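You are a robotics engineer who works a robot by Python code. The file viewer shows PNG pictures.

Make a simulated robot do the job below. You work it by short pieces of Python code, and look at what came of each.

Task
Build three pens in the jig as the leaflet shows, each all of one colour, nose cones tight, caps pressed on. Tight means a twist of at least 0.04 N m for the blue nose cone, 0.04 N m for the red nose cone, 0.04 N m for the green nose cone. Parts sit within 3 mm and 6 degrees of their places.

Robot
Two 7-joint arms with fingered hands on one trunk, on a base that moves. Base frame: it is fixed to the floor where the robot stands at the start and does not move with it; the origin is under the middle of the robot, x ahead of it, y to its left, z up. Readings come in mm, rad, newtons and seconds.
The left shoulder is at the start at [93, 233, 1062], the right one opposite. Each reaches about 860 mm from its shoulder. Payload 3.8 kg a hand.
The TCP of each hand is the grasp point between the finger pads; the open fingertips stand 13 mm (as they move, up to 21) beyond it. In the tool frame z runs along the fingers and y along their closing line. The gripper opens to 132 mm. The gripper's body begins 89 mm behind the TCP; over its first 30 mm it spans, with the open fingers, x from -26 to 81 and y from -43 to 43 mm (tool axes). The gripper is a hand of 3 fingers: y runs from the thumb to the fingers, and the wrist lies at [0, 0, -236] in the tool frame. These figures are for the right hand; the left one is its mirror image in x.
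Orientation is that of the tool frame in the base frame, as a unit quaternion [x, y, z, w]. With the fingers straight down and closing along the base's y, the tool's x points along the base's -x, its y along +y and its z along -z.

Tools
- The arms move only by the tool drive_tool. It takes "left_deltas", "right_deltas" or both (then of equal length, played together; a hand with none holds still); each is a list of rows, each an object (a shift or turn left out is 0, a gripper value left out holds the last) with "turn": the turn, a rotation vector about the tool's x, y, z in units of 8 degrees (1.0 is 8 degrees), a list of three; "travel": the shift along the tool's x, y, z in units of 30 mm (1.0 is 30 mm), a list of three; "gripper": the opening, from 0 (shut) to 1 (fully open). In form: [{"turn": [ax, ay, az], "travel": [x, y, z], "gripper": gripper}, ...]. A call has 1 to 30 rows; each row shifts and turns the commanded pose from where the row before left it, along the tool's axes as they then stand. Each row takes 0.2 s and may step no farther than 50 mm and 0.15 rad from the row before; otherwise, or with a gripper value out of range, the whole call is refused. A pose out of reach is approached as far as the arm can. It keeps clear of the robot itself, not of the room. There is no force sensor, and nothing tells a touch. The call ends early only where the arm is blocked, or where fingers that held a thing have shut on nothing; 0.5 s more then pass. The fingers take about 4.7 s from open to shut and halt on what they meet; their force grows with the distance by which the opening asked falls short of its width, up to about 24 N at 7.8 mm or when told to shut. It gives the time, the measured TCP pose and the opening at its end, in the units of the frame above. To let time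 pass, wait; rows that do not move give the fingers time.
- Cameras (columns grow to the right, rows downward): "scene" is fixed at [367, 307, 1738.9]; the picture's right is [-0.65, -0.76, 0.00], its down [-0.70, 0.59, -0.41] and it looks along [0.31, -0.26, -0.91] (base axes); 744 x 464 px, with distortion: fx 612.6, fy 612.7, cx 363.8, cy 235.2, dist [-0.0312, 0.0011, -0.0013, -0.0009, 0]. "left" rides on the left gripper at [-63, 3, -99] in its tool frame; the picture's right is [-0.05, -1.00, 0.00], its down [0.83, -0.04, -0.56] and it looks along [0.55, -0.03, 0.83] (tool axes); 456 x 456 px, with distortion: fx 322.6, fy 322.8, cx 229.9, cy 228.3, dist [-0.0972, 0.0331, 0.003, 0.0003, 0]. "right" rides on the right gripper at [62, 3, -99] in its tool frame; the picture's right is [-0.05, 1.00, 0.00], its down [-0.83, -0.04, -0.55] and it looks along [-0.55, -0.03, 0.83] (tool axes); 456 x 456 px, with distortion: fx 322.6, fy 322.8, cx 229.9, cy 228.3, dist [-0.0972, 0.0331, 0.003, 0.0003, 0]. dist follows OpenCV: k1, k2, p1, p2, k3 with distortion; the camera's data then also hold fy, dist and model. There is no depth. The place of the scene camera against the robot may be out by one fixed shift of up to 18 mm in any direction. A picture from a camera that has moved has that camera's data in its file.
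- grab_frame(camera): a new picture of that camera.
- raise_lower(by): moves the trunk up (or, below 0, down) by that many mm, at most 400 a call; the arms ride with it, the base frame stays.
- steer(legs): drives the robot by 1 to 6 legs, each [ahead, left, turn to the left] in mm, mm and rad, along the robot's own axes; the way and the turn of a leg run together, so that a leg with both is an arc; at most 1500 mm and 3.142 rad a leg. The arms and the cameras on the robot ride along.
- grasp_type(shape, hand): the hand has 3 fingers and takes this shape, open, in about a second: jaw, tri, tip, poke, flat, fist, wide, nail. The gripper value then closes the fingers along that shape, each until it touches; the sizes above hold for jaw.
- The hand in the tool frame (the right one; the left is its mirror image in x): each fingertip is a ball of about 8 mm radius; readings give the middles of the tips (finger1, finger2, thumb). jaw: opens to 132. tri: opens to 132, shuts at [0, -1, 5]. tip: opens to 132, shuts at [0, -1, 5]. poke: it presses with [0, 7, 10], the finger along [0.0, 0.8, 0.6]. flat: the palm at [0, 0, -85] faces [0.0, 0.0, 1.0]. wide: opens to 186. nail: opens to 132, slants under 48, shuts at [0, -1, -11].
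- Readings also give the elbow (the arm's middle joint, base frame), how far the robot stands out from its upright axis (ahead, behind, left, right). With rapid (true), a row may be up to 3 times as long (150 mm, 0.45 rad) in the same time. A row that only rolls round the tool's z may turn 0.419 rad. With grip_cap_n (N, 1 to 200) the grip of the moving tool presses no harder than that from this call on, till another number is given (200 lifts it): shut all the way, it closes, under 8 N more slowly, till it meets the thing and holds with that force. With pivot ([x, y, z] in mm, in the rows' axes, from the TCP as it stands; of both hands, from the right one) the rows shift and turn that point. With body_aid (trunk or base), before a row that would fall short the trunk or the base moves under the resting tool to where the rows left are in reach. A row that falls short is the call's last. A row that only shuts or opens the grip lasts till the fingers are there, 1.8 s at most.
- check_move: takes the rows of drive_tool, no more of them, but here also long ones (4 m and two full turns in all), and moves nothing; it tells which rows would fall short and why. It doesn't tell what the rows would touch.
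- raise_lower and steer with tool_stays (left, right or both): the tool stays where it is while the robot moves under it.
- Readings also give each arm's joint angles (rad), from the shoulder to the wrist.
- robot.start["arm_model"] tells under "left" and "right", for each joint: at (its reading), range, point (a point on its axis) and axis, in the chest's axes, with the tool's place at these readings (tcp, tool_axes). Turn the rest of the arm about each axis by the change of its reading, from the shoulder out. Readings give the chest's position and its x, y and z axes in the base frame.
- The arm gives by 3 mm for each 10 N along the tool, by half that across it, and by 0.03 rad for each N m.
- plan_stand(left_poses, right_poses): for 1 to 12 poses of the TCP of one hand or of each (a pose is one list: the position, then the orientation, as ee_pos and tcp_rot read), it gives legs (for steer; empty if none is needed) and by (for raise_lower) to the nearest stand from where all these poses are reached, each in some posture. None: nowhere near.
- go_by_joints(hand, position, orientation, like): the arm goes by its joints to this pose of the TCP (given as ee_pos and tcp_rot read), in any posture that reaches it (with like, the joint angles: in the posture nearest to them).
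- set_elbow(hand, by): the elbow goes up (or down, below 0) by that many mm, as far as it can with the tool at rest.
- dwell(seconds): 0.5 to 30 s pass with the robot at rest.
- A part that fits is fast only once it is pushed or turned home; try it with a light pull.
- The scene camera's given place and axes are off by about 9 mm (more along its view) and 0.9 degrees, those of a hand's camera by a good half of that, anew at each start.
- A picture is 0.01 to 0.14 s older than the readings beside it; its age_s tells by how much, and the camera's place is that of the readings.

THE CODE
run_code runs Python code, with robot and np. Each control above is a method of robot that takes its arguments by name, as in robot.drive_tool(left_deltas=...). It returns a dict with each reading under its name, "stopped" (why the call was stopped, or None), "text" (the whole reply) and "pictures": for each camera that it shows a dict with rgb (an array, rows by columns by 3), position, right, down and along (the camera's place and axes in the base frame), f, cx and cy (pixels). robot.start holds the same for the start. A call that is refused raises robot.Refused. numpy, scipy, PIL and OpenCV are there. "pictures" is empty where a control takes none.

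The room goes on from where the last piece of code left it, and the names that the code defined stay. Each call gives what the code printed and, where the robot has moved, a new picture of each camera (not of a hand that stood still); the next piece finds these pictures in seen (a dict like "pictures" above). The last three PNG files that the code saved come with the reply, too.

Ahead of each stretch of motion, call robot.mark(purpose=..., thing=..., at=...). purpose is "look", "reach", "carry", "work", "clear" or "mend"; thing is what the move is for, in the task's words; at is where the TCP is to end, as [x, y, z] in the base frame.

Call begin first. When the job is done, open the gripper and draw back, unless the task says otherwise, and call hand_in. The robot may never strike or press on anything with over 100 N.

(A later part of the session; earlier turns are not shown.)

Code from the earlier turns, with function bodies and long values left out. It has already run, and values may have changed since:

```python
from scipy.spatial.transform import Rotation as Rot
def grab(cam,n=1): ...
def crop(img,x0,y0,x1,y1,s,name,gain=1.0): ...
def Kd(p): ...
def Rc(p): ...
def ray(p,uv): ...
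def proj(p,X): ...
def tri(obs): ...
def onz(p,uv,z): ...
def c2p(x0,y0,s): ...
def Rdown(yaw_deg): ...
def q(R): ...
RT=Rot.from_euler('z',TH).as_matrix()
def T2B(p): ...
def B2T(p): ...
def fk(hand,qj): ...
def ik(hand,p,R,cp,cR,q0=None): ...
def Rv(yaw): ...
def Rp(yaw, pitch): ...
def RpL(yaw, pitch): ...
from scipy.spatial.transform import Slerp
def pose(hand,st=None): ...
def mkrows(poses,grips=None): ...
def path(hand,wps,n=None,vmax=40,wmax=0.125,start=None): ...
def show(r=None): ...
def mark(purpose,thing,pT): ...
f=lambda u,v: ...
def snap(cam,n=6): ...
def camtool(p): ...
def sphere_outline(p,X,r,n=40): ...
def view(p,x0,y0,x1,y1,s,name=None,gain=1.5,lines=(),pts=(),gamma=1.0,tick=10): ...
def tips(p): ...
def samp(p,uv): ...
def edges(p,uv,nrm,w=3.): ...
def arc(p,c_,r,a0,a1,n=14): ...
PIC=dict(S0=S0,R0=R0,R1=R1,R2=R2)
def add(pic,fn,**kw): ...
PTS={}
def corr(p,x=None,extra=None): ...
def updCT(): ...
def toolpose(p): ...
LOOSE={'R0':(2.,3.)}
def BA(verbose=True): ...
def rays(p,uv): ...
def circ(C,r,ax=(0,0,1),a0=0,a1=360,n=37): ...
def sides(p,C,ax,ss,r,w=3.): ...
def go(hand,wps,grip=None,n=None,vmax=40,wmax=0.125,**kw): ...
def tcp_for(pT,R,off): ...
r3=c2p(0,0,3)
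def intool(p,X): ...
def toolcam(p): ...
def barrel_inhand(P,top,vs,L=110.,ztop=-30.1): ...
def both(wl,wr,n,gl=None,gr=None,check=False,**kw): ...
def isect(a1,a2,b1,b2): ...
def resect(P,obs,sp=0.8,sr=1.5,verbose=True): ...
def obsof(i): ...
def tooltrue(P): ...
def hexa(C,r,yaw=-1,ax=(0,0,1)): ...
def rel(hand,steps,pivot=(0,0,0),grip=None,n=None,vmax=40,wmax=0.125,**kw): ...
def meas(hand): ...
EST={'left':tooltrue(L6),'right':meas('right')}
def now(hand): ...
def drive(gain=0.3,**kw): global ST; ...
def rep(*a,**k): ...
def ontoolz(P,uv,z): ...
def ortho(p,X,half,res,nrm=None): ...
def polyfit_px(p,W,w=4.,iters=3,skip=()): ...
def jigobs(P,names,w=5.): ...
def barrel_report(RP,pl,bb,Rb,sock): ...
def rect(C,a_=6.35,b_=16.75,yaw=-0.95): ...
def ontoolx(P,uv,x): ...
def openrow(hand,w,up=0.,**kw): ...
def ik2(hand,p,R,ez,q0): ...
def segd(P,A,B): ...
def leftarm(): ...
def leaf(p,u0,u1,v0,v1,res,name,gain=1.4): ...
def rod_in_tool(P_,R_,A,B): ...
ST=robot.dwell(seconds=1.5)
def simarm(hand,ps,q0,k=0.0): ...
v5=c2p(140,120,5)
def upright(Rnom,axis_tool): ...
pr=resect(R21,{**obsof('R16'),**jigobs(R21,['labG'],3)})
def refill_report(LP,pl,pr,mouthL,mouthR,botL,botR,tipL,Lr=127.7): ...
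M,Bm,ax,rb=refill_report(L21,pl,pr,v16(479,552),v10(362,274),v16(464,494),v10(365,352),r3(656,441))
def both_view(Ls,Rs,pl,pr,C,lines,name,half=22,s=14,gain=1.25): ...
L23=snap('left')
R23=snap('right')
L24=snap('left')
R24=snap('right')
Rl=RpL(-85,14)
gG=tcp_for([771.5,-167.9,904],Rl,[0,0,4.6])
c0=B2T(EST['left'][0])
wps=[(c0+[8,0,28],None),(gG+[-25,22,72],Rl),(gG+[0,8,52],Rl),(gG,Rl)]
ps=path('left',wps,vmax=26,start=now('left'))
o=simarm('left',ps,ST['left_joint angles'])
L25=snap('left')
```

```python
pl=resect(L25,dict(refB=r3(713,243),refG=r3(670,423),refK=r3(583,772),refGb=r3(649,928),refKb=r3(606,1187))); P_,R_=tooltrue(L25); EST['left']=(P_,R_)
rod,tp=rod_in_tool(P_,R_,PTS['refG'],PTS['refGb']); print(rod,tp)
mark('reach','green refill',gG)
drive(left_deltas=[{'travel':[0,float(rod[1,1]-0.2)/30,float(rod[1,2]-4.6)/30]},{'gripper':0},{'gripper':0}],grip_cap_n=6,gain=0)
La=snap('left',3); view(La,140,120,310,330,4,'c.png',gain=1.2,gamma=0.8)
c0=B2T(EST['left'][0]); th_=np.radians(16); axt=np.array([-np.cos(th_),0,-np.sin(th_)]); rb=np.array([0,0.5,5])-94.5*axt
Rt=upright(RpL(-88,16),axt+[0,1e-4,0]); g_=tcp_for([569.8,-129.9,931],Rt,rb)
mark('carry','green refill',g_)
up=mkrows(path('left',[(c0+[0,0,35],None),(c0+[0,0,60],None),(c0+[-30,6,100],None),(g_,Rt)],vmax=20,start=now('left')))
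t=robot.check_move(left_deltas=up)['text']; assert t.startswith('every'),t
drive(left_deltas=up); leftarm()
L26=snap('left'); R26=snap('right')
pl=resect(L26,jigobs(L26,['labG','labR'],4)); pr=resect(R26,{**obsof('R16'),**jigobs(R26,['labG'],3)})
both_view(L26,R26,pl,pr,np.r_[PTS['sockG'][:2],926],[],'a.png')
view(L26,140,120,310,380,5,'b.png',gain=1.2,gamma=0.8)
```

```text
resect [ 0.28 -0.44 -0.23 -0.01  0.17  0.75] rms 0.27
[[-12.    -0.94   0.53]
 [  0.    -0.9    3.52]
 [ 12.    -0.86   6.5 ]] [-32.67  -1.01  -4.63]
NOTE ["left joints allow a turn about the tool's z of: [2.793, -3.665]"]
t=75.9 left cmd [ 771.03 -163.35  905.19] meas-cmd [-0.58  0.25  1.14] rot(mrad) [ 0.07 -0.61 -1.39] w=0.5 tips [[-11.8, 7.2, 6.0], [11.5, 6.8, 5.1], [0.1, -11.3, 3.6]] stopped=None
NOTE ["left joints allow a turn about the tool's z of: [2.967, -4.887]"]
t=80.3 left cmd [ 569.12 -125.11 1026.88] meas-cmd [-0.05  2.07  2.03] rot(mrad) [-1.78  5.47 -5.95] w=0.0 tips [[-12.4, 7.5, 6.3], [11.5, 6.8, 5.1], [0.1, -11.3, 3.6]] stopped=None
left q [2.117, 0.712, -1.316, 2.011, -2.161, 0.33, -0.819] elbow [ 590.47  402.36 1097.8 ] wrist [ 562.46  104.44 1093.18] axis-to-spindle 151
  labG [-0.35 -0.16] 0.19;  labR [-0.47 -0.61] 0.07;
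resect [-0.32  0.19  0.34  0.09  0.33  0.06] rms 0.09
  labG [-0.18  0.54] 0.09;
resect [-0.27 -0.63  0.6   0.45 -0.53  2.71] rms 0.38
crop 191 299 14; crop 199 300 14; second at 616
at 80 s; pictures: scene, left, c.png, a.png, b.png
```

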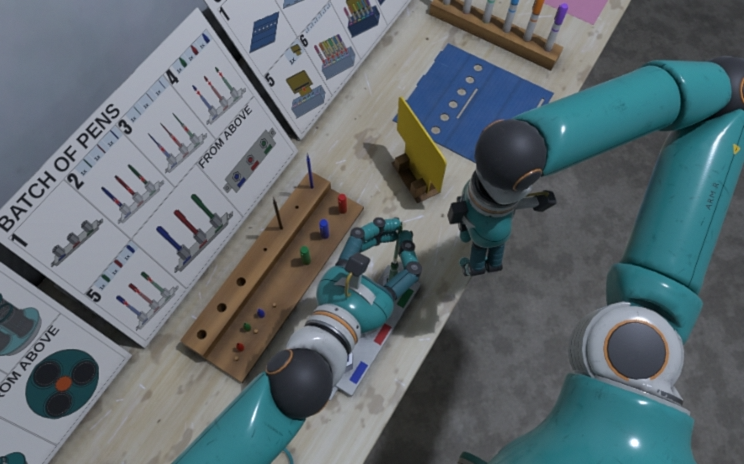

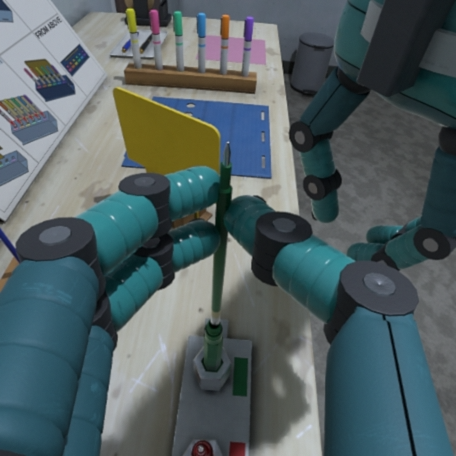

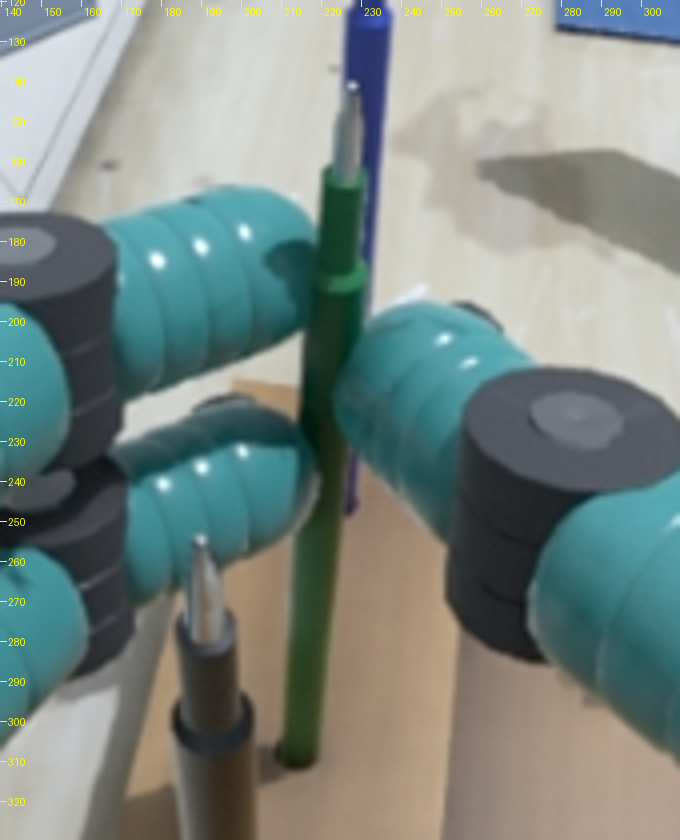

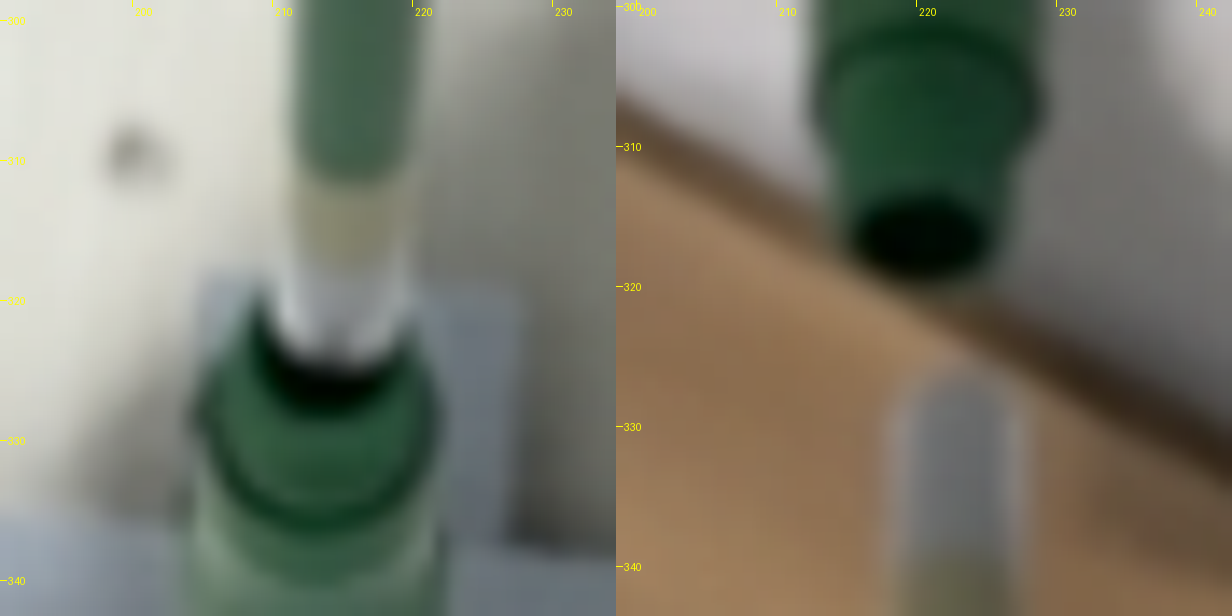

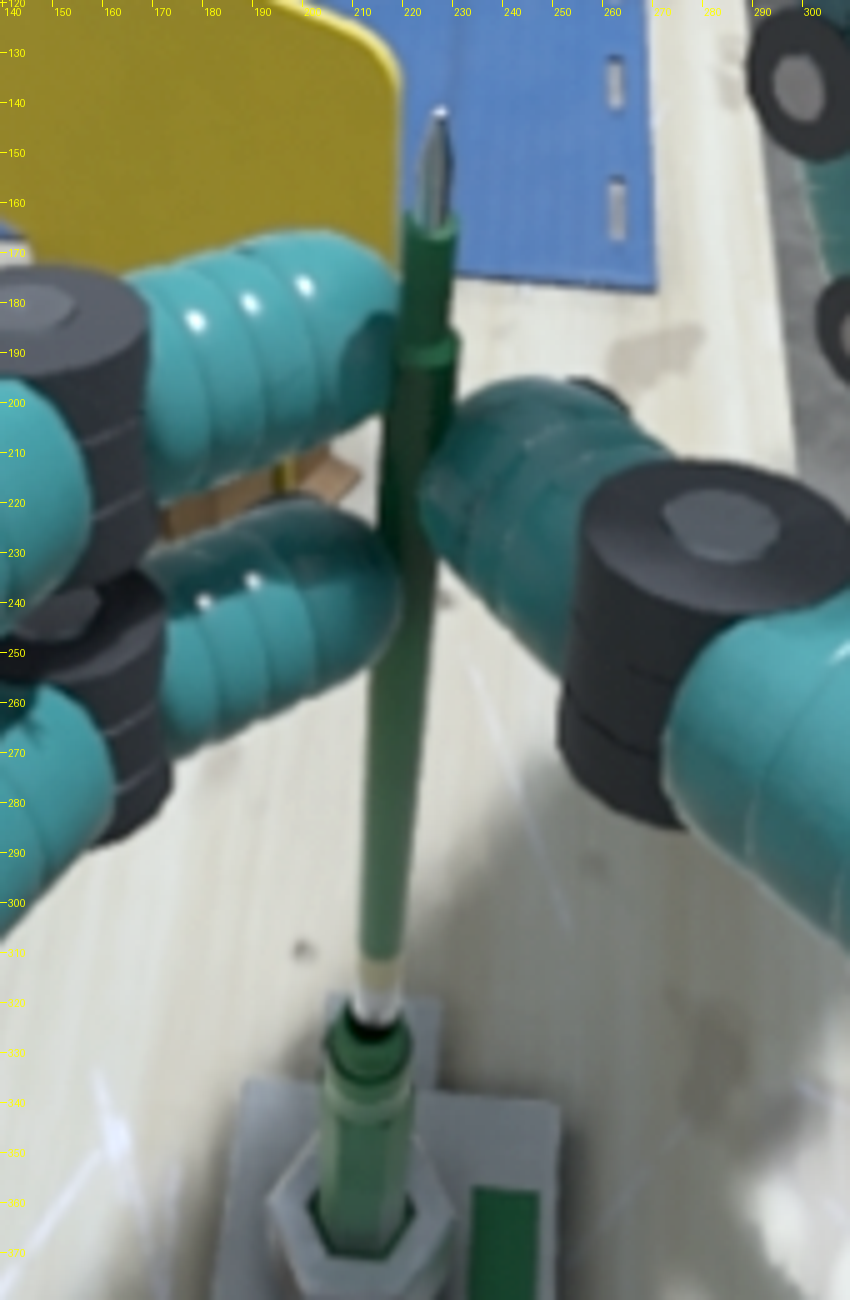

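```python
ul=c2p(191,299,14); ur=c2p(199,300,14)
M,Bm,ax,rb=refill_report(L26,pl,pr,ul(325,345),ur(306,240),ul(340,315),ur(344,400),v5(441,110))
both_view(L26,R26,pl,pr,np.r_[PTS['sockG'][:2],926],[circ(M,3.3),circ(M-[0,0,8.5],5.7),circ(Bm,2.5)],'a.png')
for p_,ss in ((pl,np.arange(25,60,6)),(pr,np.arange(22,60,5))):
    ss,lo,hi,G,lat,E=sides(p_,Bm,ax,ss,2.5,2.); print('refill',B2T(lat),hi-lo,(hi+lo)/2)
    ss,lo,hi,G,lat,E=sides(p_,M,[0,0,1],[-2,-4,-11,-14,-17],np.array([4.25,4.25,5.7,5.7,5.7]),2.); print('barrel',hi-lo,(hi+lo)/2)
```

```text
mouth [ 569.37 -129.85  922.1 ] [0.25, 0.25] bottom [ 568.76 -127.81  930.32] [0.38, 0.38] need [ 0.61 -2.04 -8.23] axis [-0.015, -0.0316, 0.9994] 
tool [ 569.07 -122.73 1028.85] bottom in tool [93.36  0.08 31.88] tip [-30.45  -2.65   0.72]
[-0.6   0.8   0.02] [4.61 4.5  4.41 5.05 4.79 5.05 5.2  5.29] [-0.03  0.03  0.03  0.03  0.1   0.23  0.24  0.29]
crop 191 299 14; crop 199 300 14; second at 616
refill [1.   0.01 0.02] [5.17 5.27 5.42 5.46 5.5  5.58] [-0.14 -0.14 -0.21 -0.13 -0.1  -0.1 ]
barrel [ 8.1  10.44 11.97 10.77  9.88] [-0.64 -0.    0.23 -0.17 -0.07]
refill [-0.6   0.8   0.02] [4.61 4.5  4.41 5.05 4.79 5.05 5.2  5.29] [-0.03  0.03  0.03  0.03  0.1   0.23  0.24  0.29]
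barrel [ 8.11  8.5  10.93 11.33 10.78] [-0.13 -0.32 -0.36 -0.3  -0.44]
at 80 s; pictures: a.png
```

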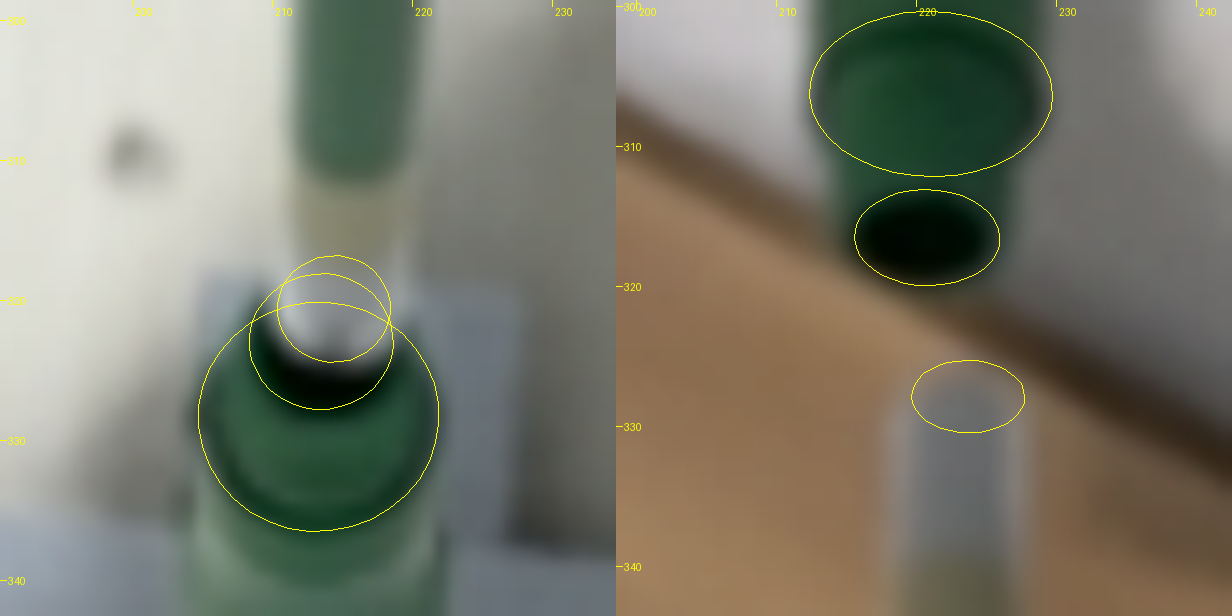

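```python
EST['left']=tooltrue(L26)
mark('carry','green refill',B2T(EST['left'][0])+[2,0.5,-83])
rel('left',[([0.65,-2.1,-4],None),([0.65,-2.1,-12.5],None)],vmax=3.5,gain=0)
L27=snap('left'); R27=snap('right')
both_view(L27,R27,corr(L27),pr,M,[],'a.png',half=30,s=10)
```

```text
NOTE ["left joints allow a turn about the tool's z of: [2.967, -4.887]"]
t=81.8 left cmd [ 569.72 -124.83 1016.35] meas-cmd [-0.05 -0.13 -1.42] rot(mrad) [-1.11  0.67 -1.46] w=0.0 tips [[-12.4, 7.5, 6.3], [11.5, 6.8, 5.1], [0.1, -11.3, 3.6]] stopped=None
crop 186 286 10; crop 191 287 10; second at 600
at 82 s; pictures: scene, left, a.png
```

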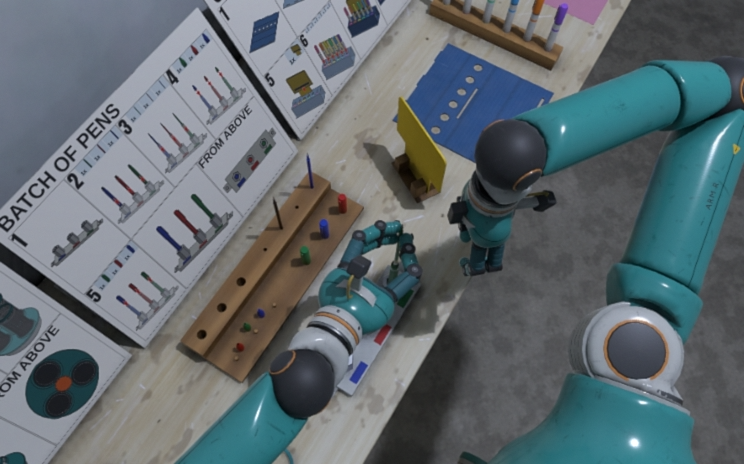

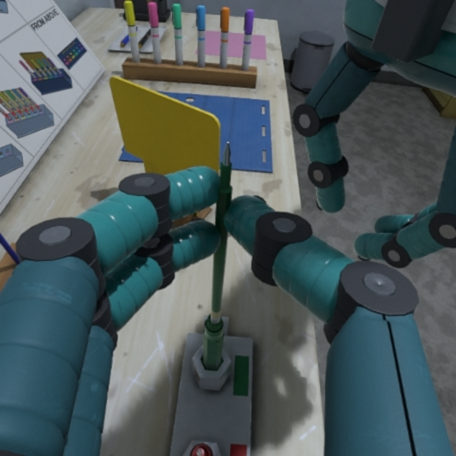

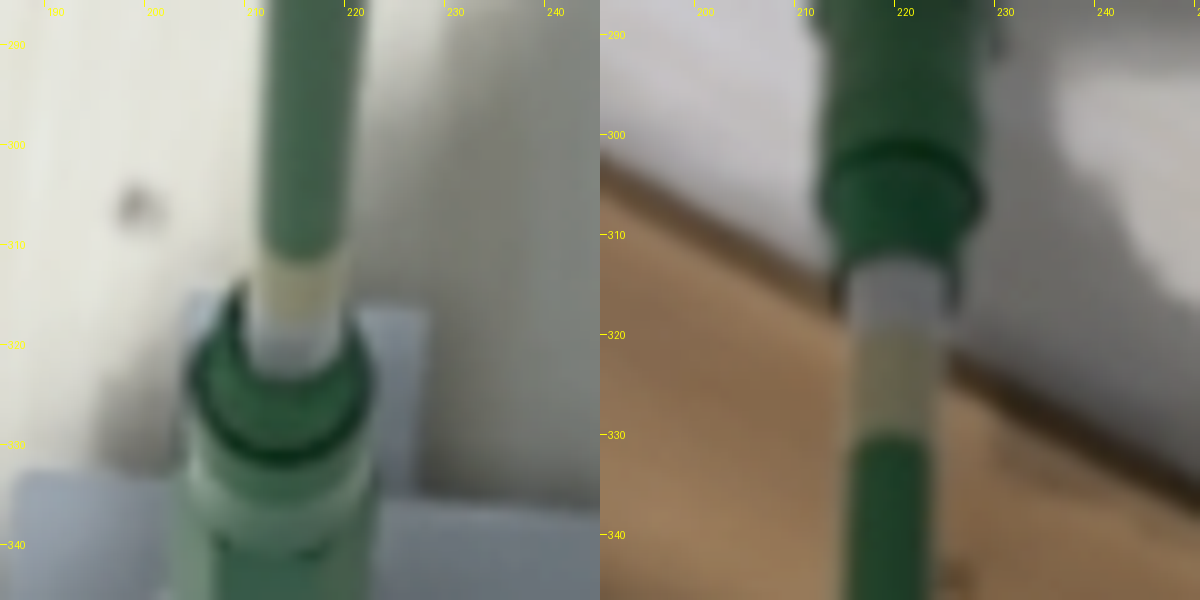

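```python
rel('left',[([1.4,2.1,-25],[-0.022,0.015,0]),([1.4,2.1,-71],None)],pivot=[0,-2,8.4],vmax=10); leftarm()
mark('clear','green refill',B2T(EST['left'][0]))
openrow('left',15)
L28=snap('left'); R28=snap('right')
both_view(L28,R28,corr(L28),pr,M,[],'a.png',half=45,s=8)
def hand_balls(hand,w):
    B=[]
    def cap(a_,b_,r0_,r1_,n=6):
        for t in np.linspace(0,1,n): B.append(np.r_[np.array(a_)*(1-t)+np.array(b_)*t,r0_*(1-t)+r1_*t])
    for x,sg,ym,yb in((12,1,37,30),(-12,1,37,30),(0,-1,41,36)):
        tip=(x,sg*(8.5+w/2),5); dj=(x,sg*(22+w*.46),-13); mj=(x,sg*(ym+w*.33),-44); bj=(x,sg*yb,-98)
        cap(tip,dj,8,9); cap(dj,mj,10.5,12.5); cap(mj,bj,12.5,12.5,8)
    for y in(-22,0,22): cap((0,y,-112),(0,y*.5,-140),30,32,3)
    cap((0,0,-150),(0,0,-236),36,38)
    sx=1 if hand=='right' else -1; cap((sx*68,0,-108),(sx*30,0,-150),19,10,4)
    return np.array(B)
OBST=dict(K=(772.1,-123.2,938,2.6),penR=(570.6,-60,943,6),penG=(569.6,-129.9,943,6),penB=(572,10.3,923,6),capR=(710,-211.7,856,9),capB=(711,-156.8,856,9),capG=(712,-102,856,9),hub=(606,225,851,16))
def clear(hand,ps,w,skip=()):
    Bs=hand_balls(hand,w); res={}
    fine=[]
    for (p0,A),(p1,B_) in zip(ps[:-1],ps[1:]):
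        sl=Slerp([0,1],Rot.from_matrix([A,B_])); fine+=[(p0*(1-t)+p1*t,sl(t).as_matrix()) for t in (0,.25,.5,.75,1)]
    W=np.vstack([np.c_[(P_+Bs[:,:3]@R_.T)@RT,Bs[:,3]] for P_,R_ in fine])
    for k,(n_,t_,top,r_) in OBST.items():
        if k in skip: continue
        dh=np.maximum(np.hypot(W[:,0]-n_,W[:,1]-t_)-r_,0); dz=np.maximum(W[:,2]-top,0); res[k]=int(round((np.hypot(dh,dz)-W[:,3]).min()))
    return res
c0=B2T(EST['left'][0])
for yaw,pit in((-42,19),(-45,18),(-40,20)):
    Rl=RpL(yaw,pit); gB=tcp_for([770.9,-213,904],Rl,[0,-0.3,4.2]); bk=-B2T(Rl[:,2]); bk[2]=0
    wps=[(c0+[4,0,30],None),(gB+bk*45+[0,0,70],RpL(yaw-6,pit)),(gB+bk*10+[0,0,45],Rl),(gB,Rl)]
    ps=path('left',wps,vmax=24,start=now('left')); o=simarm('left',ps,ST['left_joint angles']); print(yaw,pit,min(round(x[2]) for x in o),o[-1][:2],clear('left',ps[2:],15)); print(robot.check_move(left_deltas=mkrows(ps))['text'].split('\n')[0])
```

```text
NOTE ["left joints allow a turn about the tool's z of: [2.618, -5.061]"]
t=84.3 left cmd [ 571.15 -122.68  945.14] meas-cmd [-0.42 -0.76 -1.31] rot(mrad) [ 5.04 -2.52  0.63] w=0.8 tips [[-11.7, 7.2, 4.8], [11.5, 6.8, 5.1], [0.1, -11.3, 3.6]] stopped=None
left q [1.857, 0.641, -1.307, 1.993, -2.375, 0.326, -0.862] elbow [ 592.57  403.99 1012.2 ] wrist [ 565.2   105.26 1005.32] axis-to-spindle 63
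NOTE ["left joints allow a turn about the tool's z of: [2.618, -5.061]"]
t=85.5 left cmd [ 571.03 -122.91  944.75] meas-cmd [-0.21 -0.39 -1.13] rot(mrad) [ 5.69 -1.46 -1.43] w=15.8 tips [[-12.2, 15.9, 5.1], [11.5, 15.1, 4.9], [-0.7, -16.3, 4.2]] stopped=None
crop 174 199 8; crop 176 272 8; second at 720
-42 19 53 (array([ 2.07,  0.14, -1.47,  1.27, -2.86,  0.83, -0.08]), array([ 572.81,  232.76, 1032.71])) {'K': 11, 'penR': 9, 'penG': 10, 'penB': 46, 'capR': 47, 'capB': 53, 'capG': 57, 'hub': 171}
every row is in reach
-45 18 53 (array([ 2.22,  0.17, -1.7 ,  1.29, -2.86,  0.71,  0.19]), array([ 571.82,  228.57, 1077.61])) {'K': 9, 'penR': 11, 'penG': 10, 'penB': 46, 'capR': 46, 'capB': 54, 'capG': 54, 'hub': 171}
every row is in reach
-40 20 53 (array([ 2.02,  0.12, -1.39,  1.26, -2.86,  0.89, -0.17]), array([ 569.4 ,  228.61, 1017.42])) {'K': 12, 'penR': 11, 'penG': 10, 'penB': 46, 'capR': 48, 'capB': 53, 'capG': 58, 'hub': 171}
every row is in reach
at 86 s; pictures: scene, left, a.png
```

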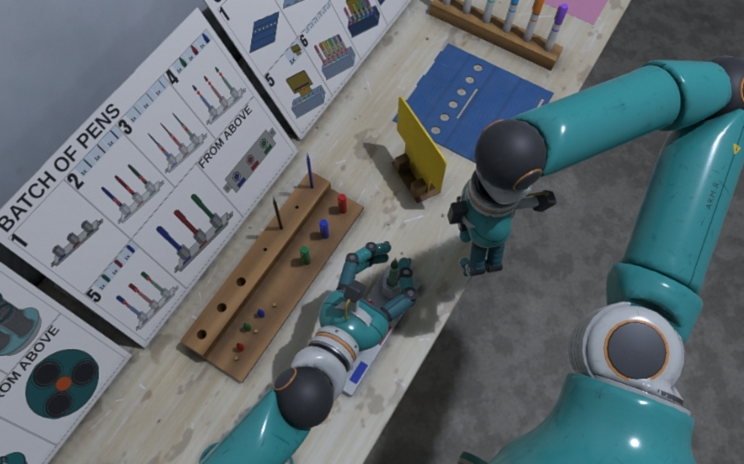

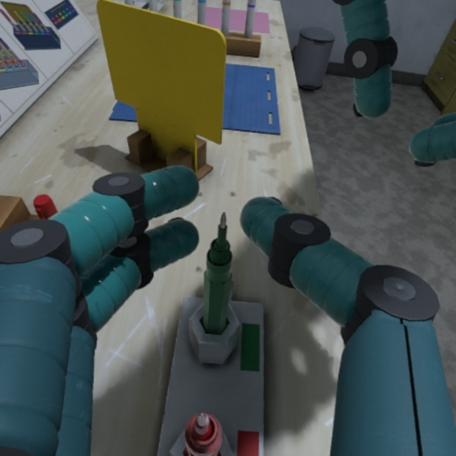

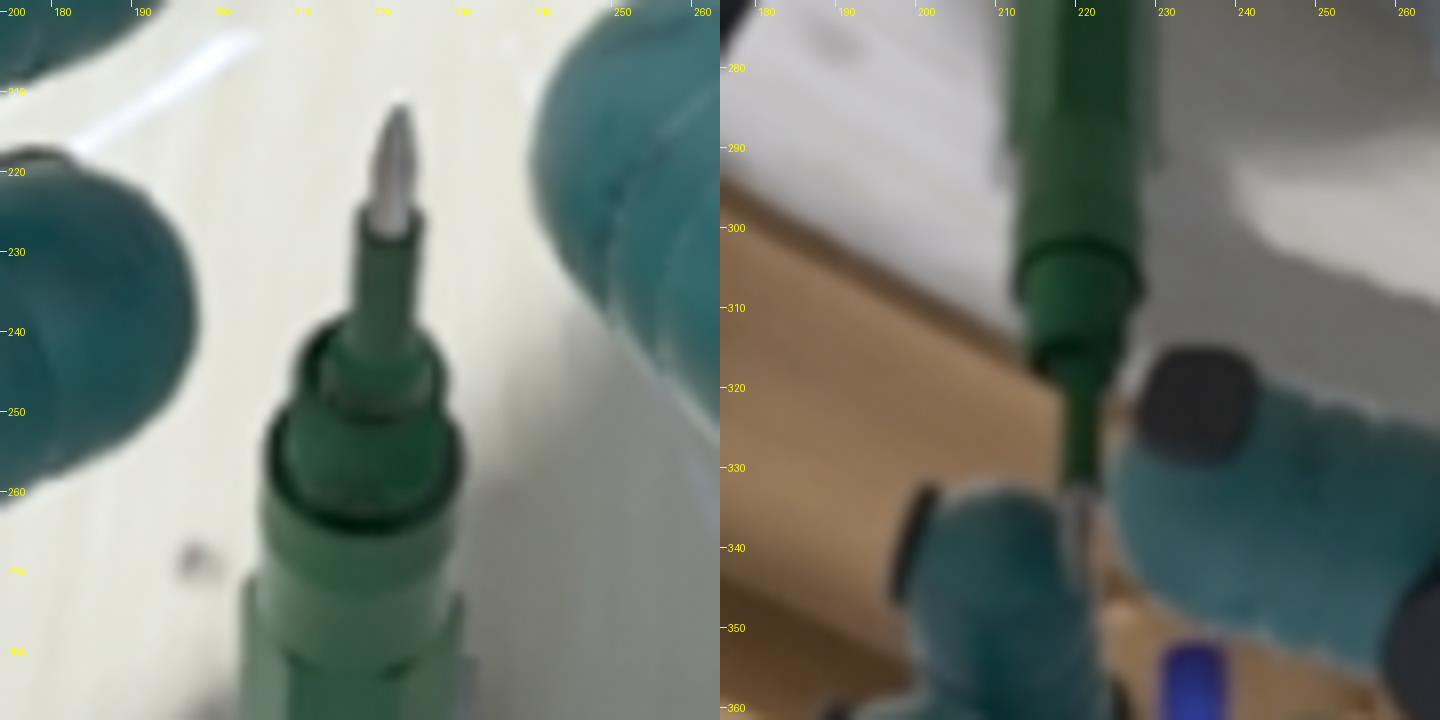

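```python
yaw,pit=-44,19
Rl=RpL(yaw,pit); gB=tcp_for([770.9,-213,904],Rl,[0,-0.3,4.2]); bk=-B2T(Rl[:,2]); bk[2]=0
wps=[(c0+[4,0,40],None),(gB+bk*70+[0,0,85],RpL(yaw-20,pit-1)),(gB+bk*10+[0,0,50],Rl),(gB,Rl)]
ps=path('left',wps,vmax=24,start=now('left')); o=simarm('left',ps,ST['left_joint angles']); sd=[round(x[2]) for x in o]; cl=clear('left',ps[2:],15); print(sd,o[-1][:2],cl); t=robot.check_move(left_deltas=mkrows(ps))['text']; print(t)
if min(sd)>=60 and min(cl.values())>=7 and t.startswith('every'):
    mark('reach','blue refill',gB)
    drive(left_deltas=mkrows(ps)); leftarm()
    L29=snap('left')
    view(L29,0,0,456,456,3,'b.png',gain=1.2,gamma=0.8,pts=proj(corr(L29),np.array(list(PTS.values()))),tick=20)
```

```text
[69, 85, 101, 92, 87, 85, 86, 87, 90, 95, 99, 105, 119, 137, 143, 145, 153, 160] (array([ 2.05,  0.16, -1.45,  1.28, -2.86,  0.79, -0.12]), array([ 574.78,  238.97, 1027.93])) {'K': 10, 'penR': 12, 'penG': 10, 'penB': 47, 'capR': 47, 'capB': 55, 'capG': 56, 'hub': 172}
every row is in reach
left fingertips at the last pose, as now bent (base frame): [[810.0, 45.0, 915.0], [803.0, 48.0, 892.0], [792.0, 18.0, 904.0]]
NOTE ["left joints allow a turn about the tool's z of: [4.189, -3.142]"]
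t=89.6 left cmd [ 768.25 -210.03  905.37] meas-cmd [ 0.31  0.27 -0.24] rot(mrad) [-4.83 -3.4  -0.21] w=16.1 tips [[-12.1, 16.1, 5.4], [12.6, 15.8, 4.7], [-0.7, -16.3, 4.2]] stopped=None
left q [2.079, 0.164, -1.503, 1.281, -2.866, 0.773, -0.052] elbow [ 576.29  237.82 1036.5 ] wrist [607.8  -53.97 979.1 ] axis-to-spindle 165
at 90 s; pictures: scene, left, b.png
```

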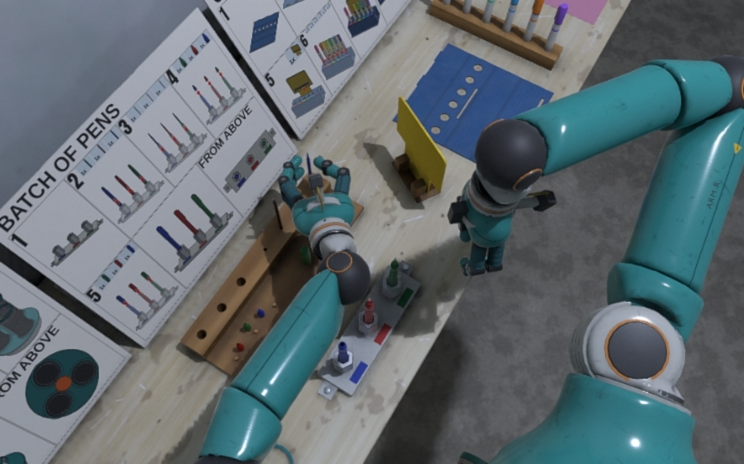

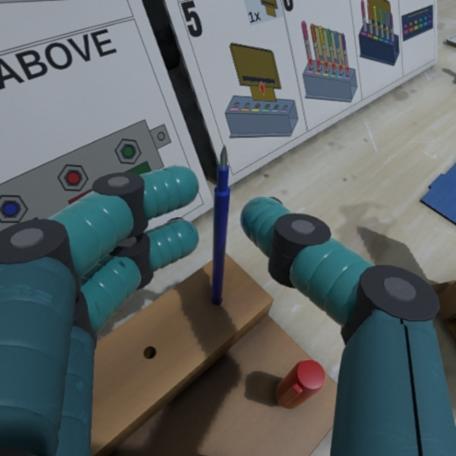

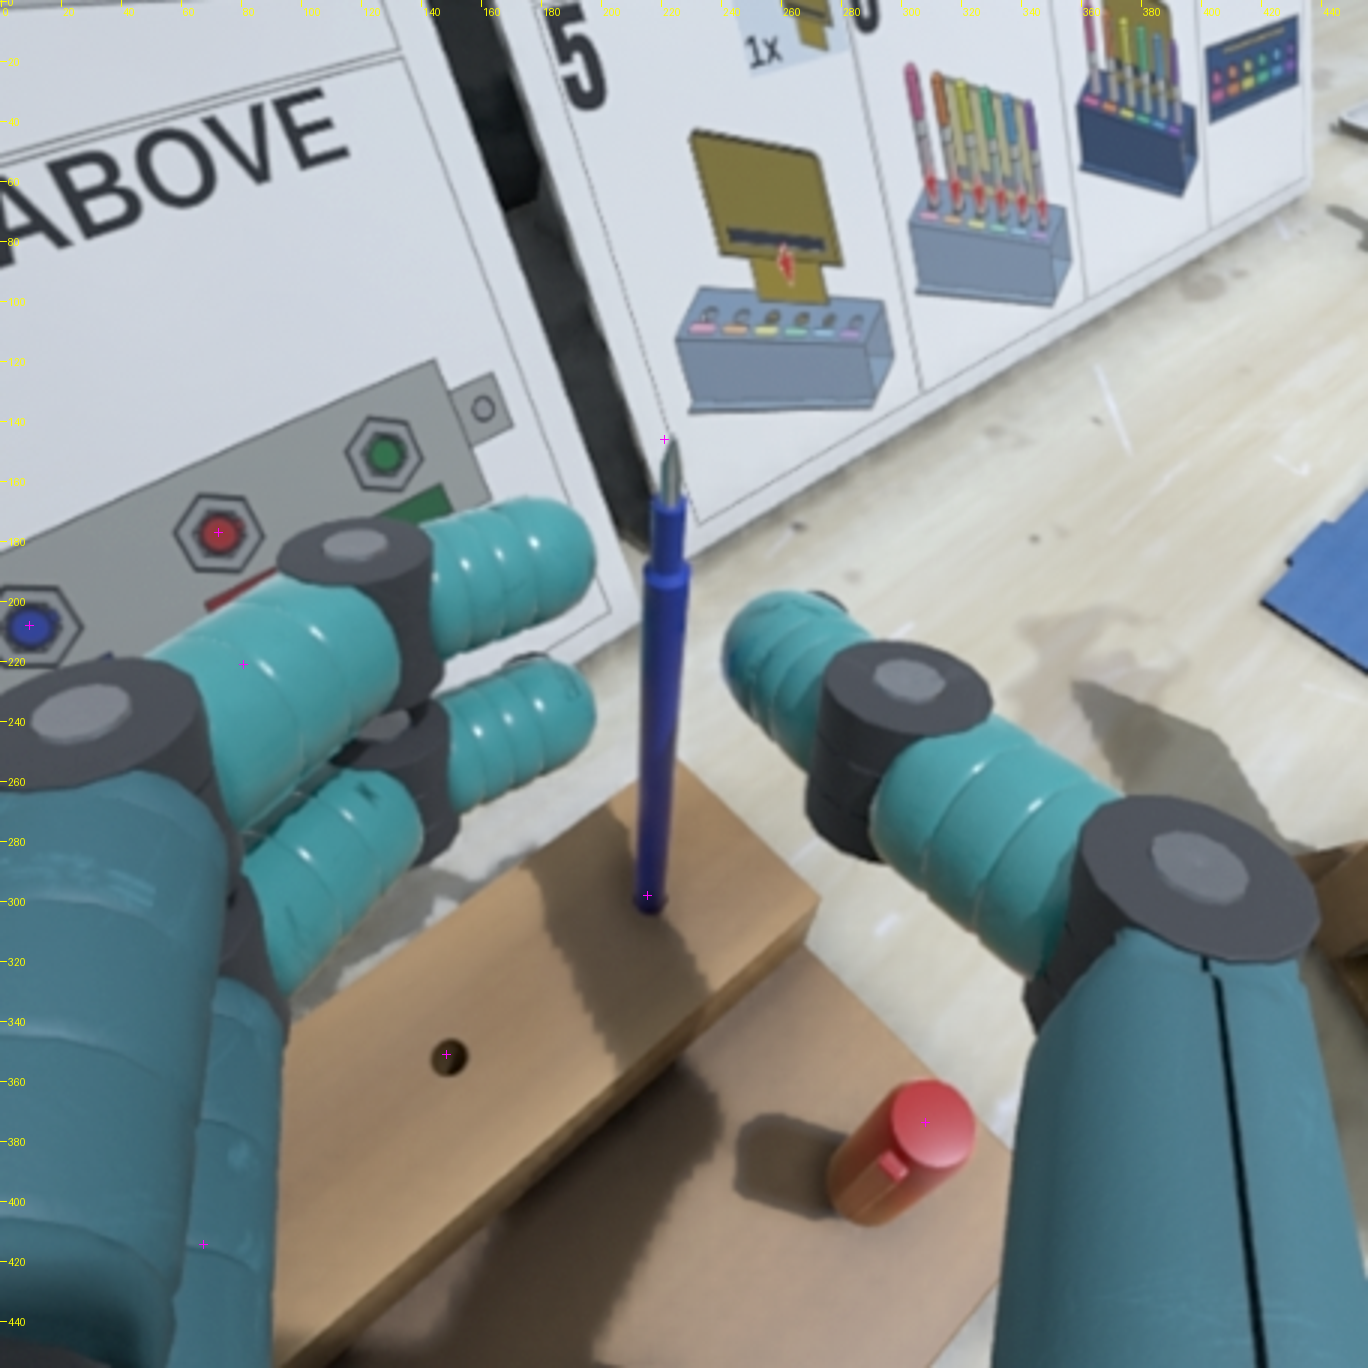

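```python
PIC['L29']=L29; LOOSE['L29']=(0.8,1.5)
add('L29',r3,refB=(674,437),refBb=(650,900),refGb=(449,1057),capR=(933,1123),faR=(220,535),faB=(30,627))
pl=resect(L29,obsof('L29')); P_,R_=tooltrue(L29); EST['left']=(P_,R_)
rod,tp=rod_in_tool(P_,R_,PTS['refB'],PTS['refBb']); print(rod,tp)
mark('reach','blue refill',gB)
drive(left_deltas=[{'gripper':0},{'gripper':0}],grip_cap_n=6,gain=0)
La=snap('left',3); view(La,140,120,310,330,4,'c.png',gain=1.2,gamma=0.8)
c0=B2T(EST['left'][0]); th_=np.radians(20.5); axt=np.array([-np.cos(th_),0,-np.sin(th_)]); rb=np.array([0,0,6.5])-95*axt
Rt=upright(RpL(-88,20.5),axt+[0,1e-4,0]); g_=tcp_for([571.8,10,931],Rt,rb)
wps=[(c0+[0,0,35],None),(c0+[0,0,60],None),(c0+[-28,24,100],RpL(-56,19.5)),(g_,Rt)]
ps=path('left',wps,vmax=22,start=now('left')); o=simarm('left',ps+[(ps[-1][0]-[0,0,dz],Rt) for dz in (20,40,60,82)],ST['left_joint angles']); sd=[round(x[2]) for x in o]; cl=clear('left',ps,1)
t=robot.check_move(left_deltas=mkrows(ps))['text']; print(sd,o[-1][:2],cl,t)
if min(sd[:-4])>=60 and t.startswith('every'):
    mark('carry','blue refill',g_)
    drive(left_deltas=mkrows(ps)); leftarm()
    L30=snap('left'); R30=snap('right')
    pl=resect(L30,jigobs(L30,['labB','labR'],4)); pr=resect(R30,{**obsof('R16'),**jigobs(R30,['labG'],3)})
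    both_view(L30,R30,pl,pr,np.r_[PTS['sockB'][:2],926],[],'a.png')
    view(L30,140,120,310,380,5,'b.png',gain=1.2,gamma=0.8)
```

```text
resect [ 0.45  1.1  -0.63 -3.16 -2.14 -2.37] rms 0.34
[[-12.    -1.4   -0.33]
 [  0.    -1.33   3.74]
 [ 12.    -1.26   7.81]] [-31.84  -1.52  -7.06]
NOTE ["left joints allow a turn about the tool's z of: [4.189, -3.142]"]
t=91.2 left cmd [ 769.35 -209.51  904.97] meas-cmd [-0.89 -0.18  0.22] rot(mrad) [5.33 1.93 0.84] w=2.7 tips [[-12.3, 6.5, 4.5], [11.9, 7.5, 5.5], [-0.3, -9.9, 3.7]] stopped=None
[166, 170, 176, 182, 186, 186, 186, 185, 184, 184, 185, 187, 190, 194, 199, 201, 203, 205, 207, 208, 209, 208, 207, 206, 187, 167, 147, 126] (array([ 2.13,  1.12, -1.65,  2.28, -2.53,  0.07, -0.58]), array([ 543.02,  521.02, 1121.31])) {'K': 13, 'penR': 11, 'penG': 44, 'penB': 51, 'capR': 47, 'capB': 53, 'capG': 55, 'hub': 202} every row is in reach
left fingertips at the last pose, as now bent (base frame): [[549.0, 182.0, 1040.0], [547.0, 190.0, 1017.0], [530.0, 182.0, 1029.0]]
NOTE ["left joints allow a turn about the tool's z of: [2.967, -4.014]"]
t=96.4 left cmd [ 571.58   16.08 1028.28] meas-cmd [-0.99 -1.58  1.67] rot(mrad) [9.44 1.03 6.49] w=3.0 tips [[-11.5, 8.2, 4.9], [11.4, 6.3, 5.0], [-0.3, -9.9, 3.7]] stopped=None
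left q [2.562, 1.155, -1.866, 2.271, -2.251, -0.052, -0.571] elbow [ 509.02  509.17 1221.9 ] wrist [ 561.11  234.8  1113.83] axis-to-spindle 211
  labB [-0.7   0.11] 0.09;  labR [-0.52  0.23] 0.11;
resect [-0.38 -0.21  0.17 -0.33  0.39  0.01] rms 0.06
  labG [-0.22  0.53] 0.09;
resect [-0.34 -0.69  0.67  0.48 -0.51  2.63] rms 0.37
crop 190 290 14; crop 334 371 14; second at 616
at 96 s; pictures: scene, left, c.png, a.png, b.png
```

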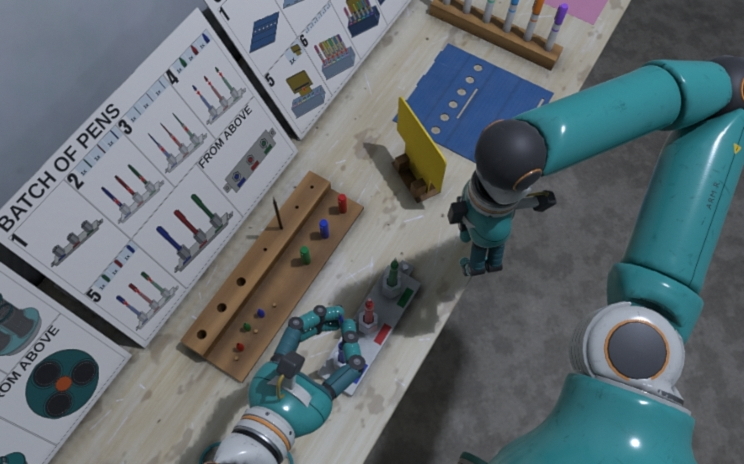

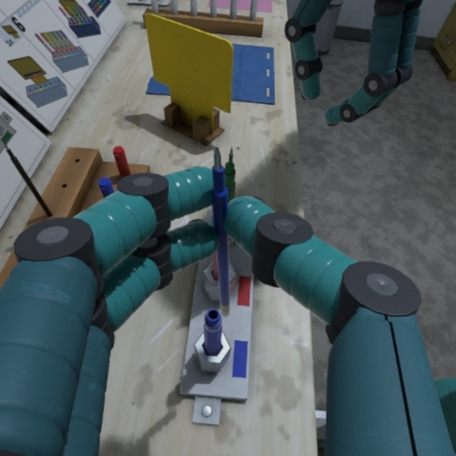

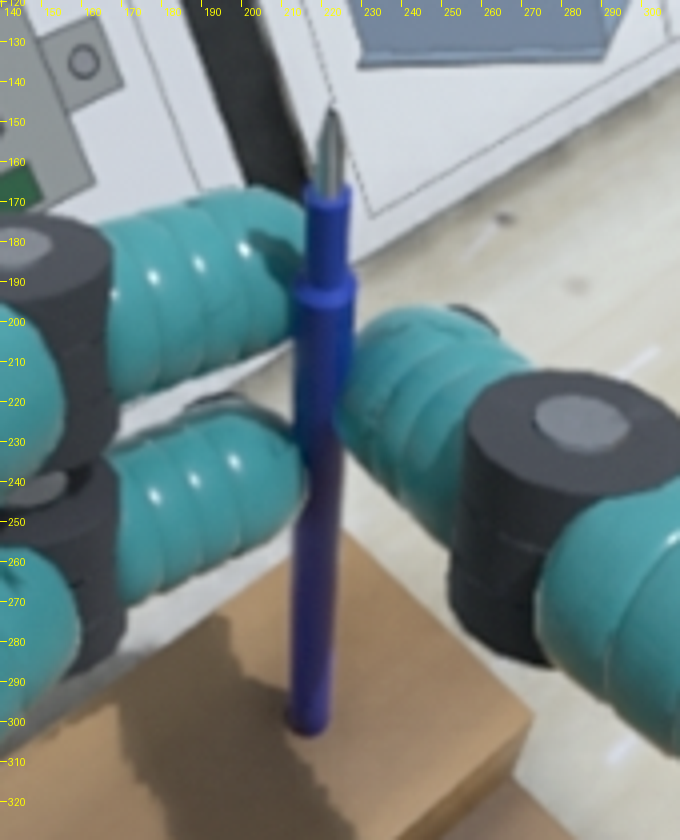

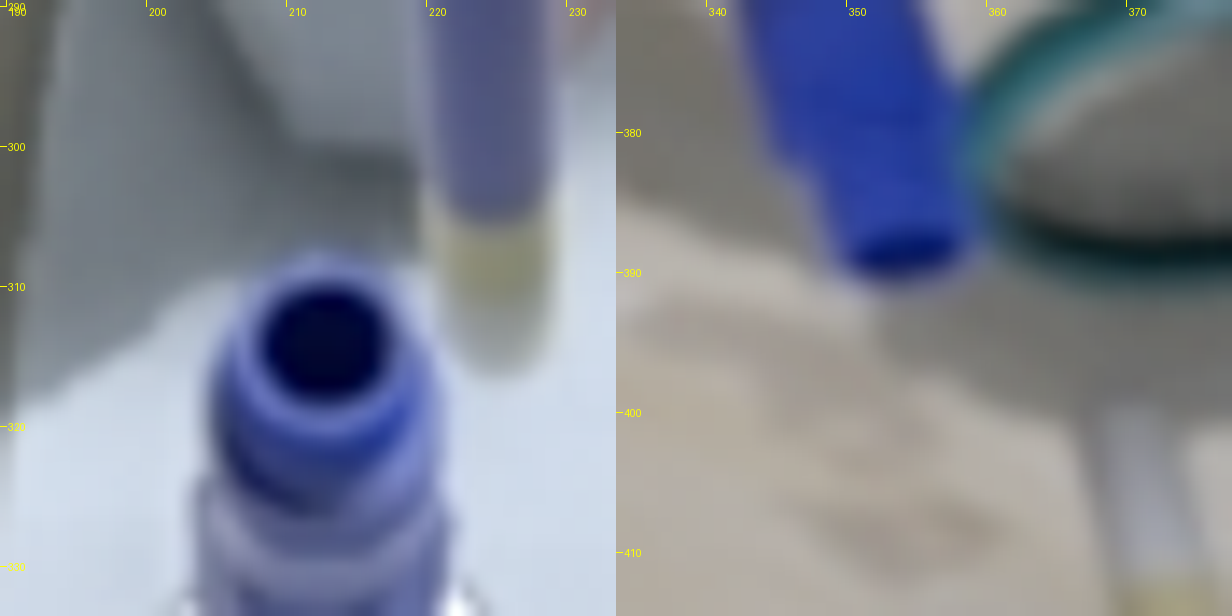

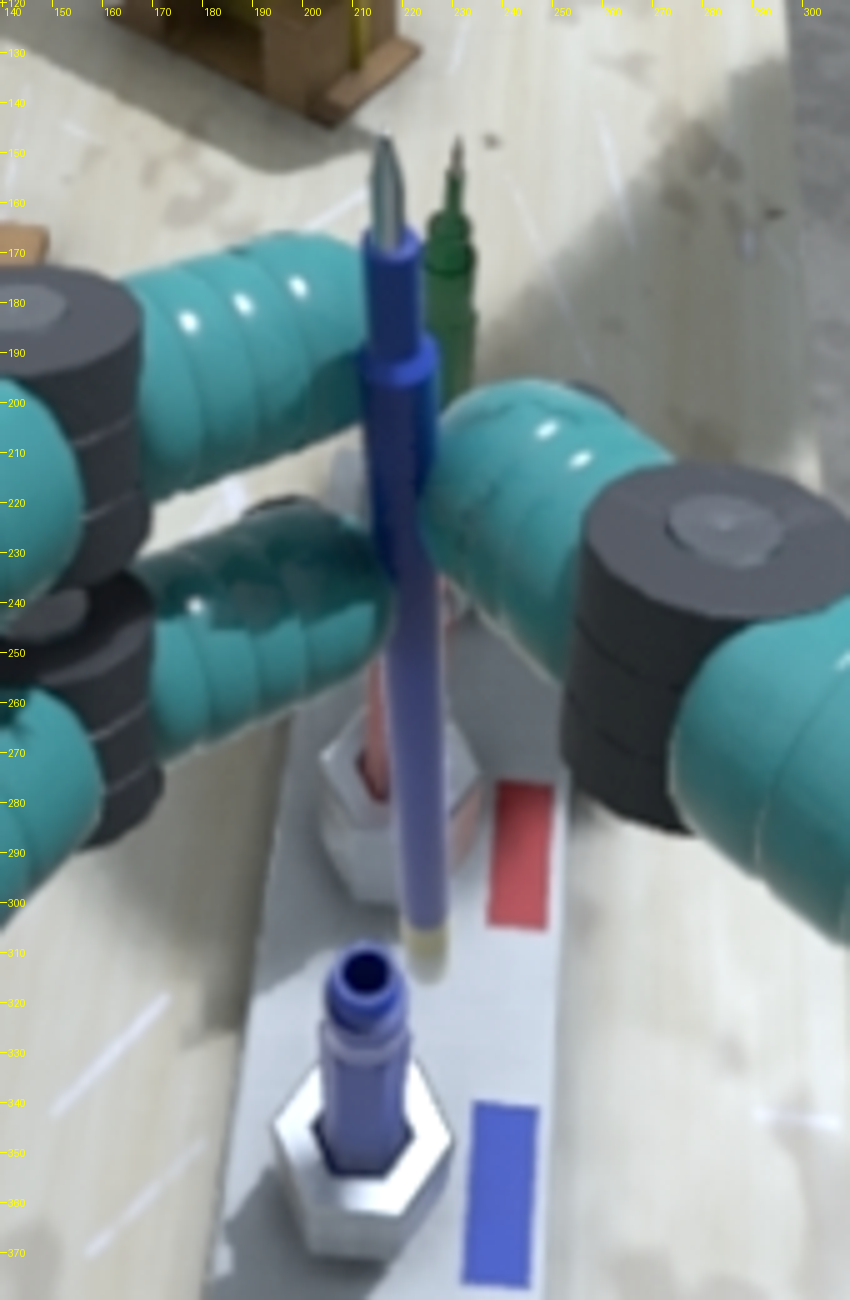

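```python
ul=c2p(190,290,14); ur=c2p(334,371,14)
M,Bm,ax,rb=refill_report(L30,pl,pr,ul(327,342),ur(286,254),ul(495,322),ur(510,420),v5(384,130))
EST['left']=tooltrue(L30); need=B2T(M-Bm); rv=np.cross(B2T(ax),[0,0,1])
mark('carry','blue refill',[571.5,16,945])
rel('left',[([need[0],need[1],need[2]+5],rv)],pivot=rb,vmax=3.5,gain=0); leftarm()
L31=snap('left'); R31=snap('right')
pl=resect(L31,jigobs(L31,['labB','labR'],4)); pr=resect(R31,{**obsof('R16'),**jigobs(R31,['labG'],3)})
both_view(L31,R31,pl,pr,M,[circ(M,3.2)],'a.png')
view(L31,140,120,310,380,5,'b.png',gain=1.2,gamma=0.8)
```

```text
mouth [571.76  10.33 922.42] [0.37, 0.37] bottom [563.72  13.56 934.9 ] [0.08, 0.08] need [  8.04  -3.23 -12.48] axis [0.0562, -0.0262, 0.9981] 
tool [ 569.98   13.85 1029.28] bottom in tool [88.06 -6.25 33.94] tip [-32.19   0.74  -8.46]
[-0.88  0.48  0.06] [5.5  6.26 5.14 4.94 4.   5.   5.77 3.75] [-0.68 -0.28 -0.82 -0.98  0.43 -0.2  -0.58 -0.37]
NOTE ["left joints allow a turn about the tool's z of: [2.793, -4.363]"]
t=97.3 left cmd [ 572.72   13.1  1021.96] meas-cmd [1.08 0.1  1.14] rot(mrad) [-1.44  3.89 -1.48] w=3.0 tips [[-11.5, 8.2, 4.9], [11.4, 6.3, 5.0], [-0.3, -9.9, 3.7]] stopped=None
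left q [2.405, 1.169, -1.726, 2.286, -2.297, 0.024, -0.637] elbow [ 521.4   521.89 1189.9 ] wrist [ 559.85  236.11 1099.61] axis-to-spindle 192
  labB [-1.83  0.73] 0.2;  labR [-1.57  0.77] 0.13;
resect [-0.98 -0.8   0.32 -0.98  0.92 -0.26] rms 0.06
  labG [-0.16  0.41] 0.1;
resect [-0.26 -0.63  0.7   0.47 -0.53  2.48] rms 0.37
crop 203 294 14; crop 332 367 14; second at 616
at 97 s; pictures: scene, left, a.png, b.png
```

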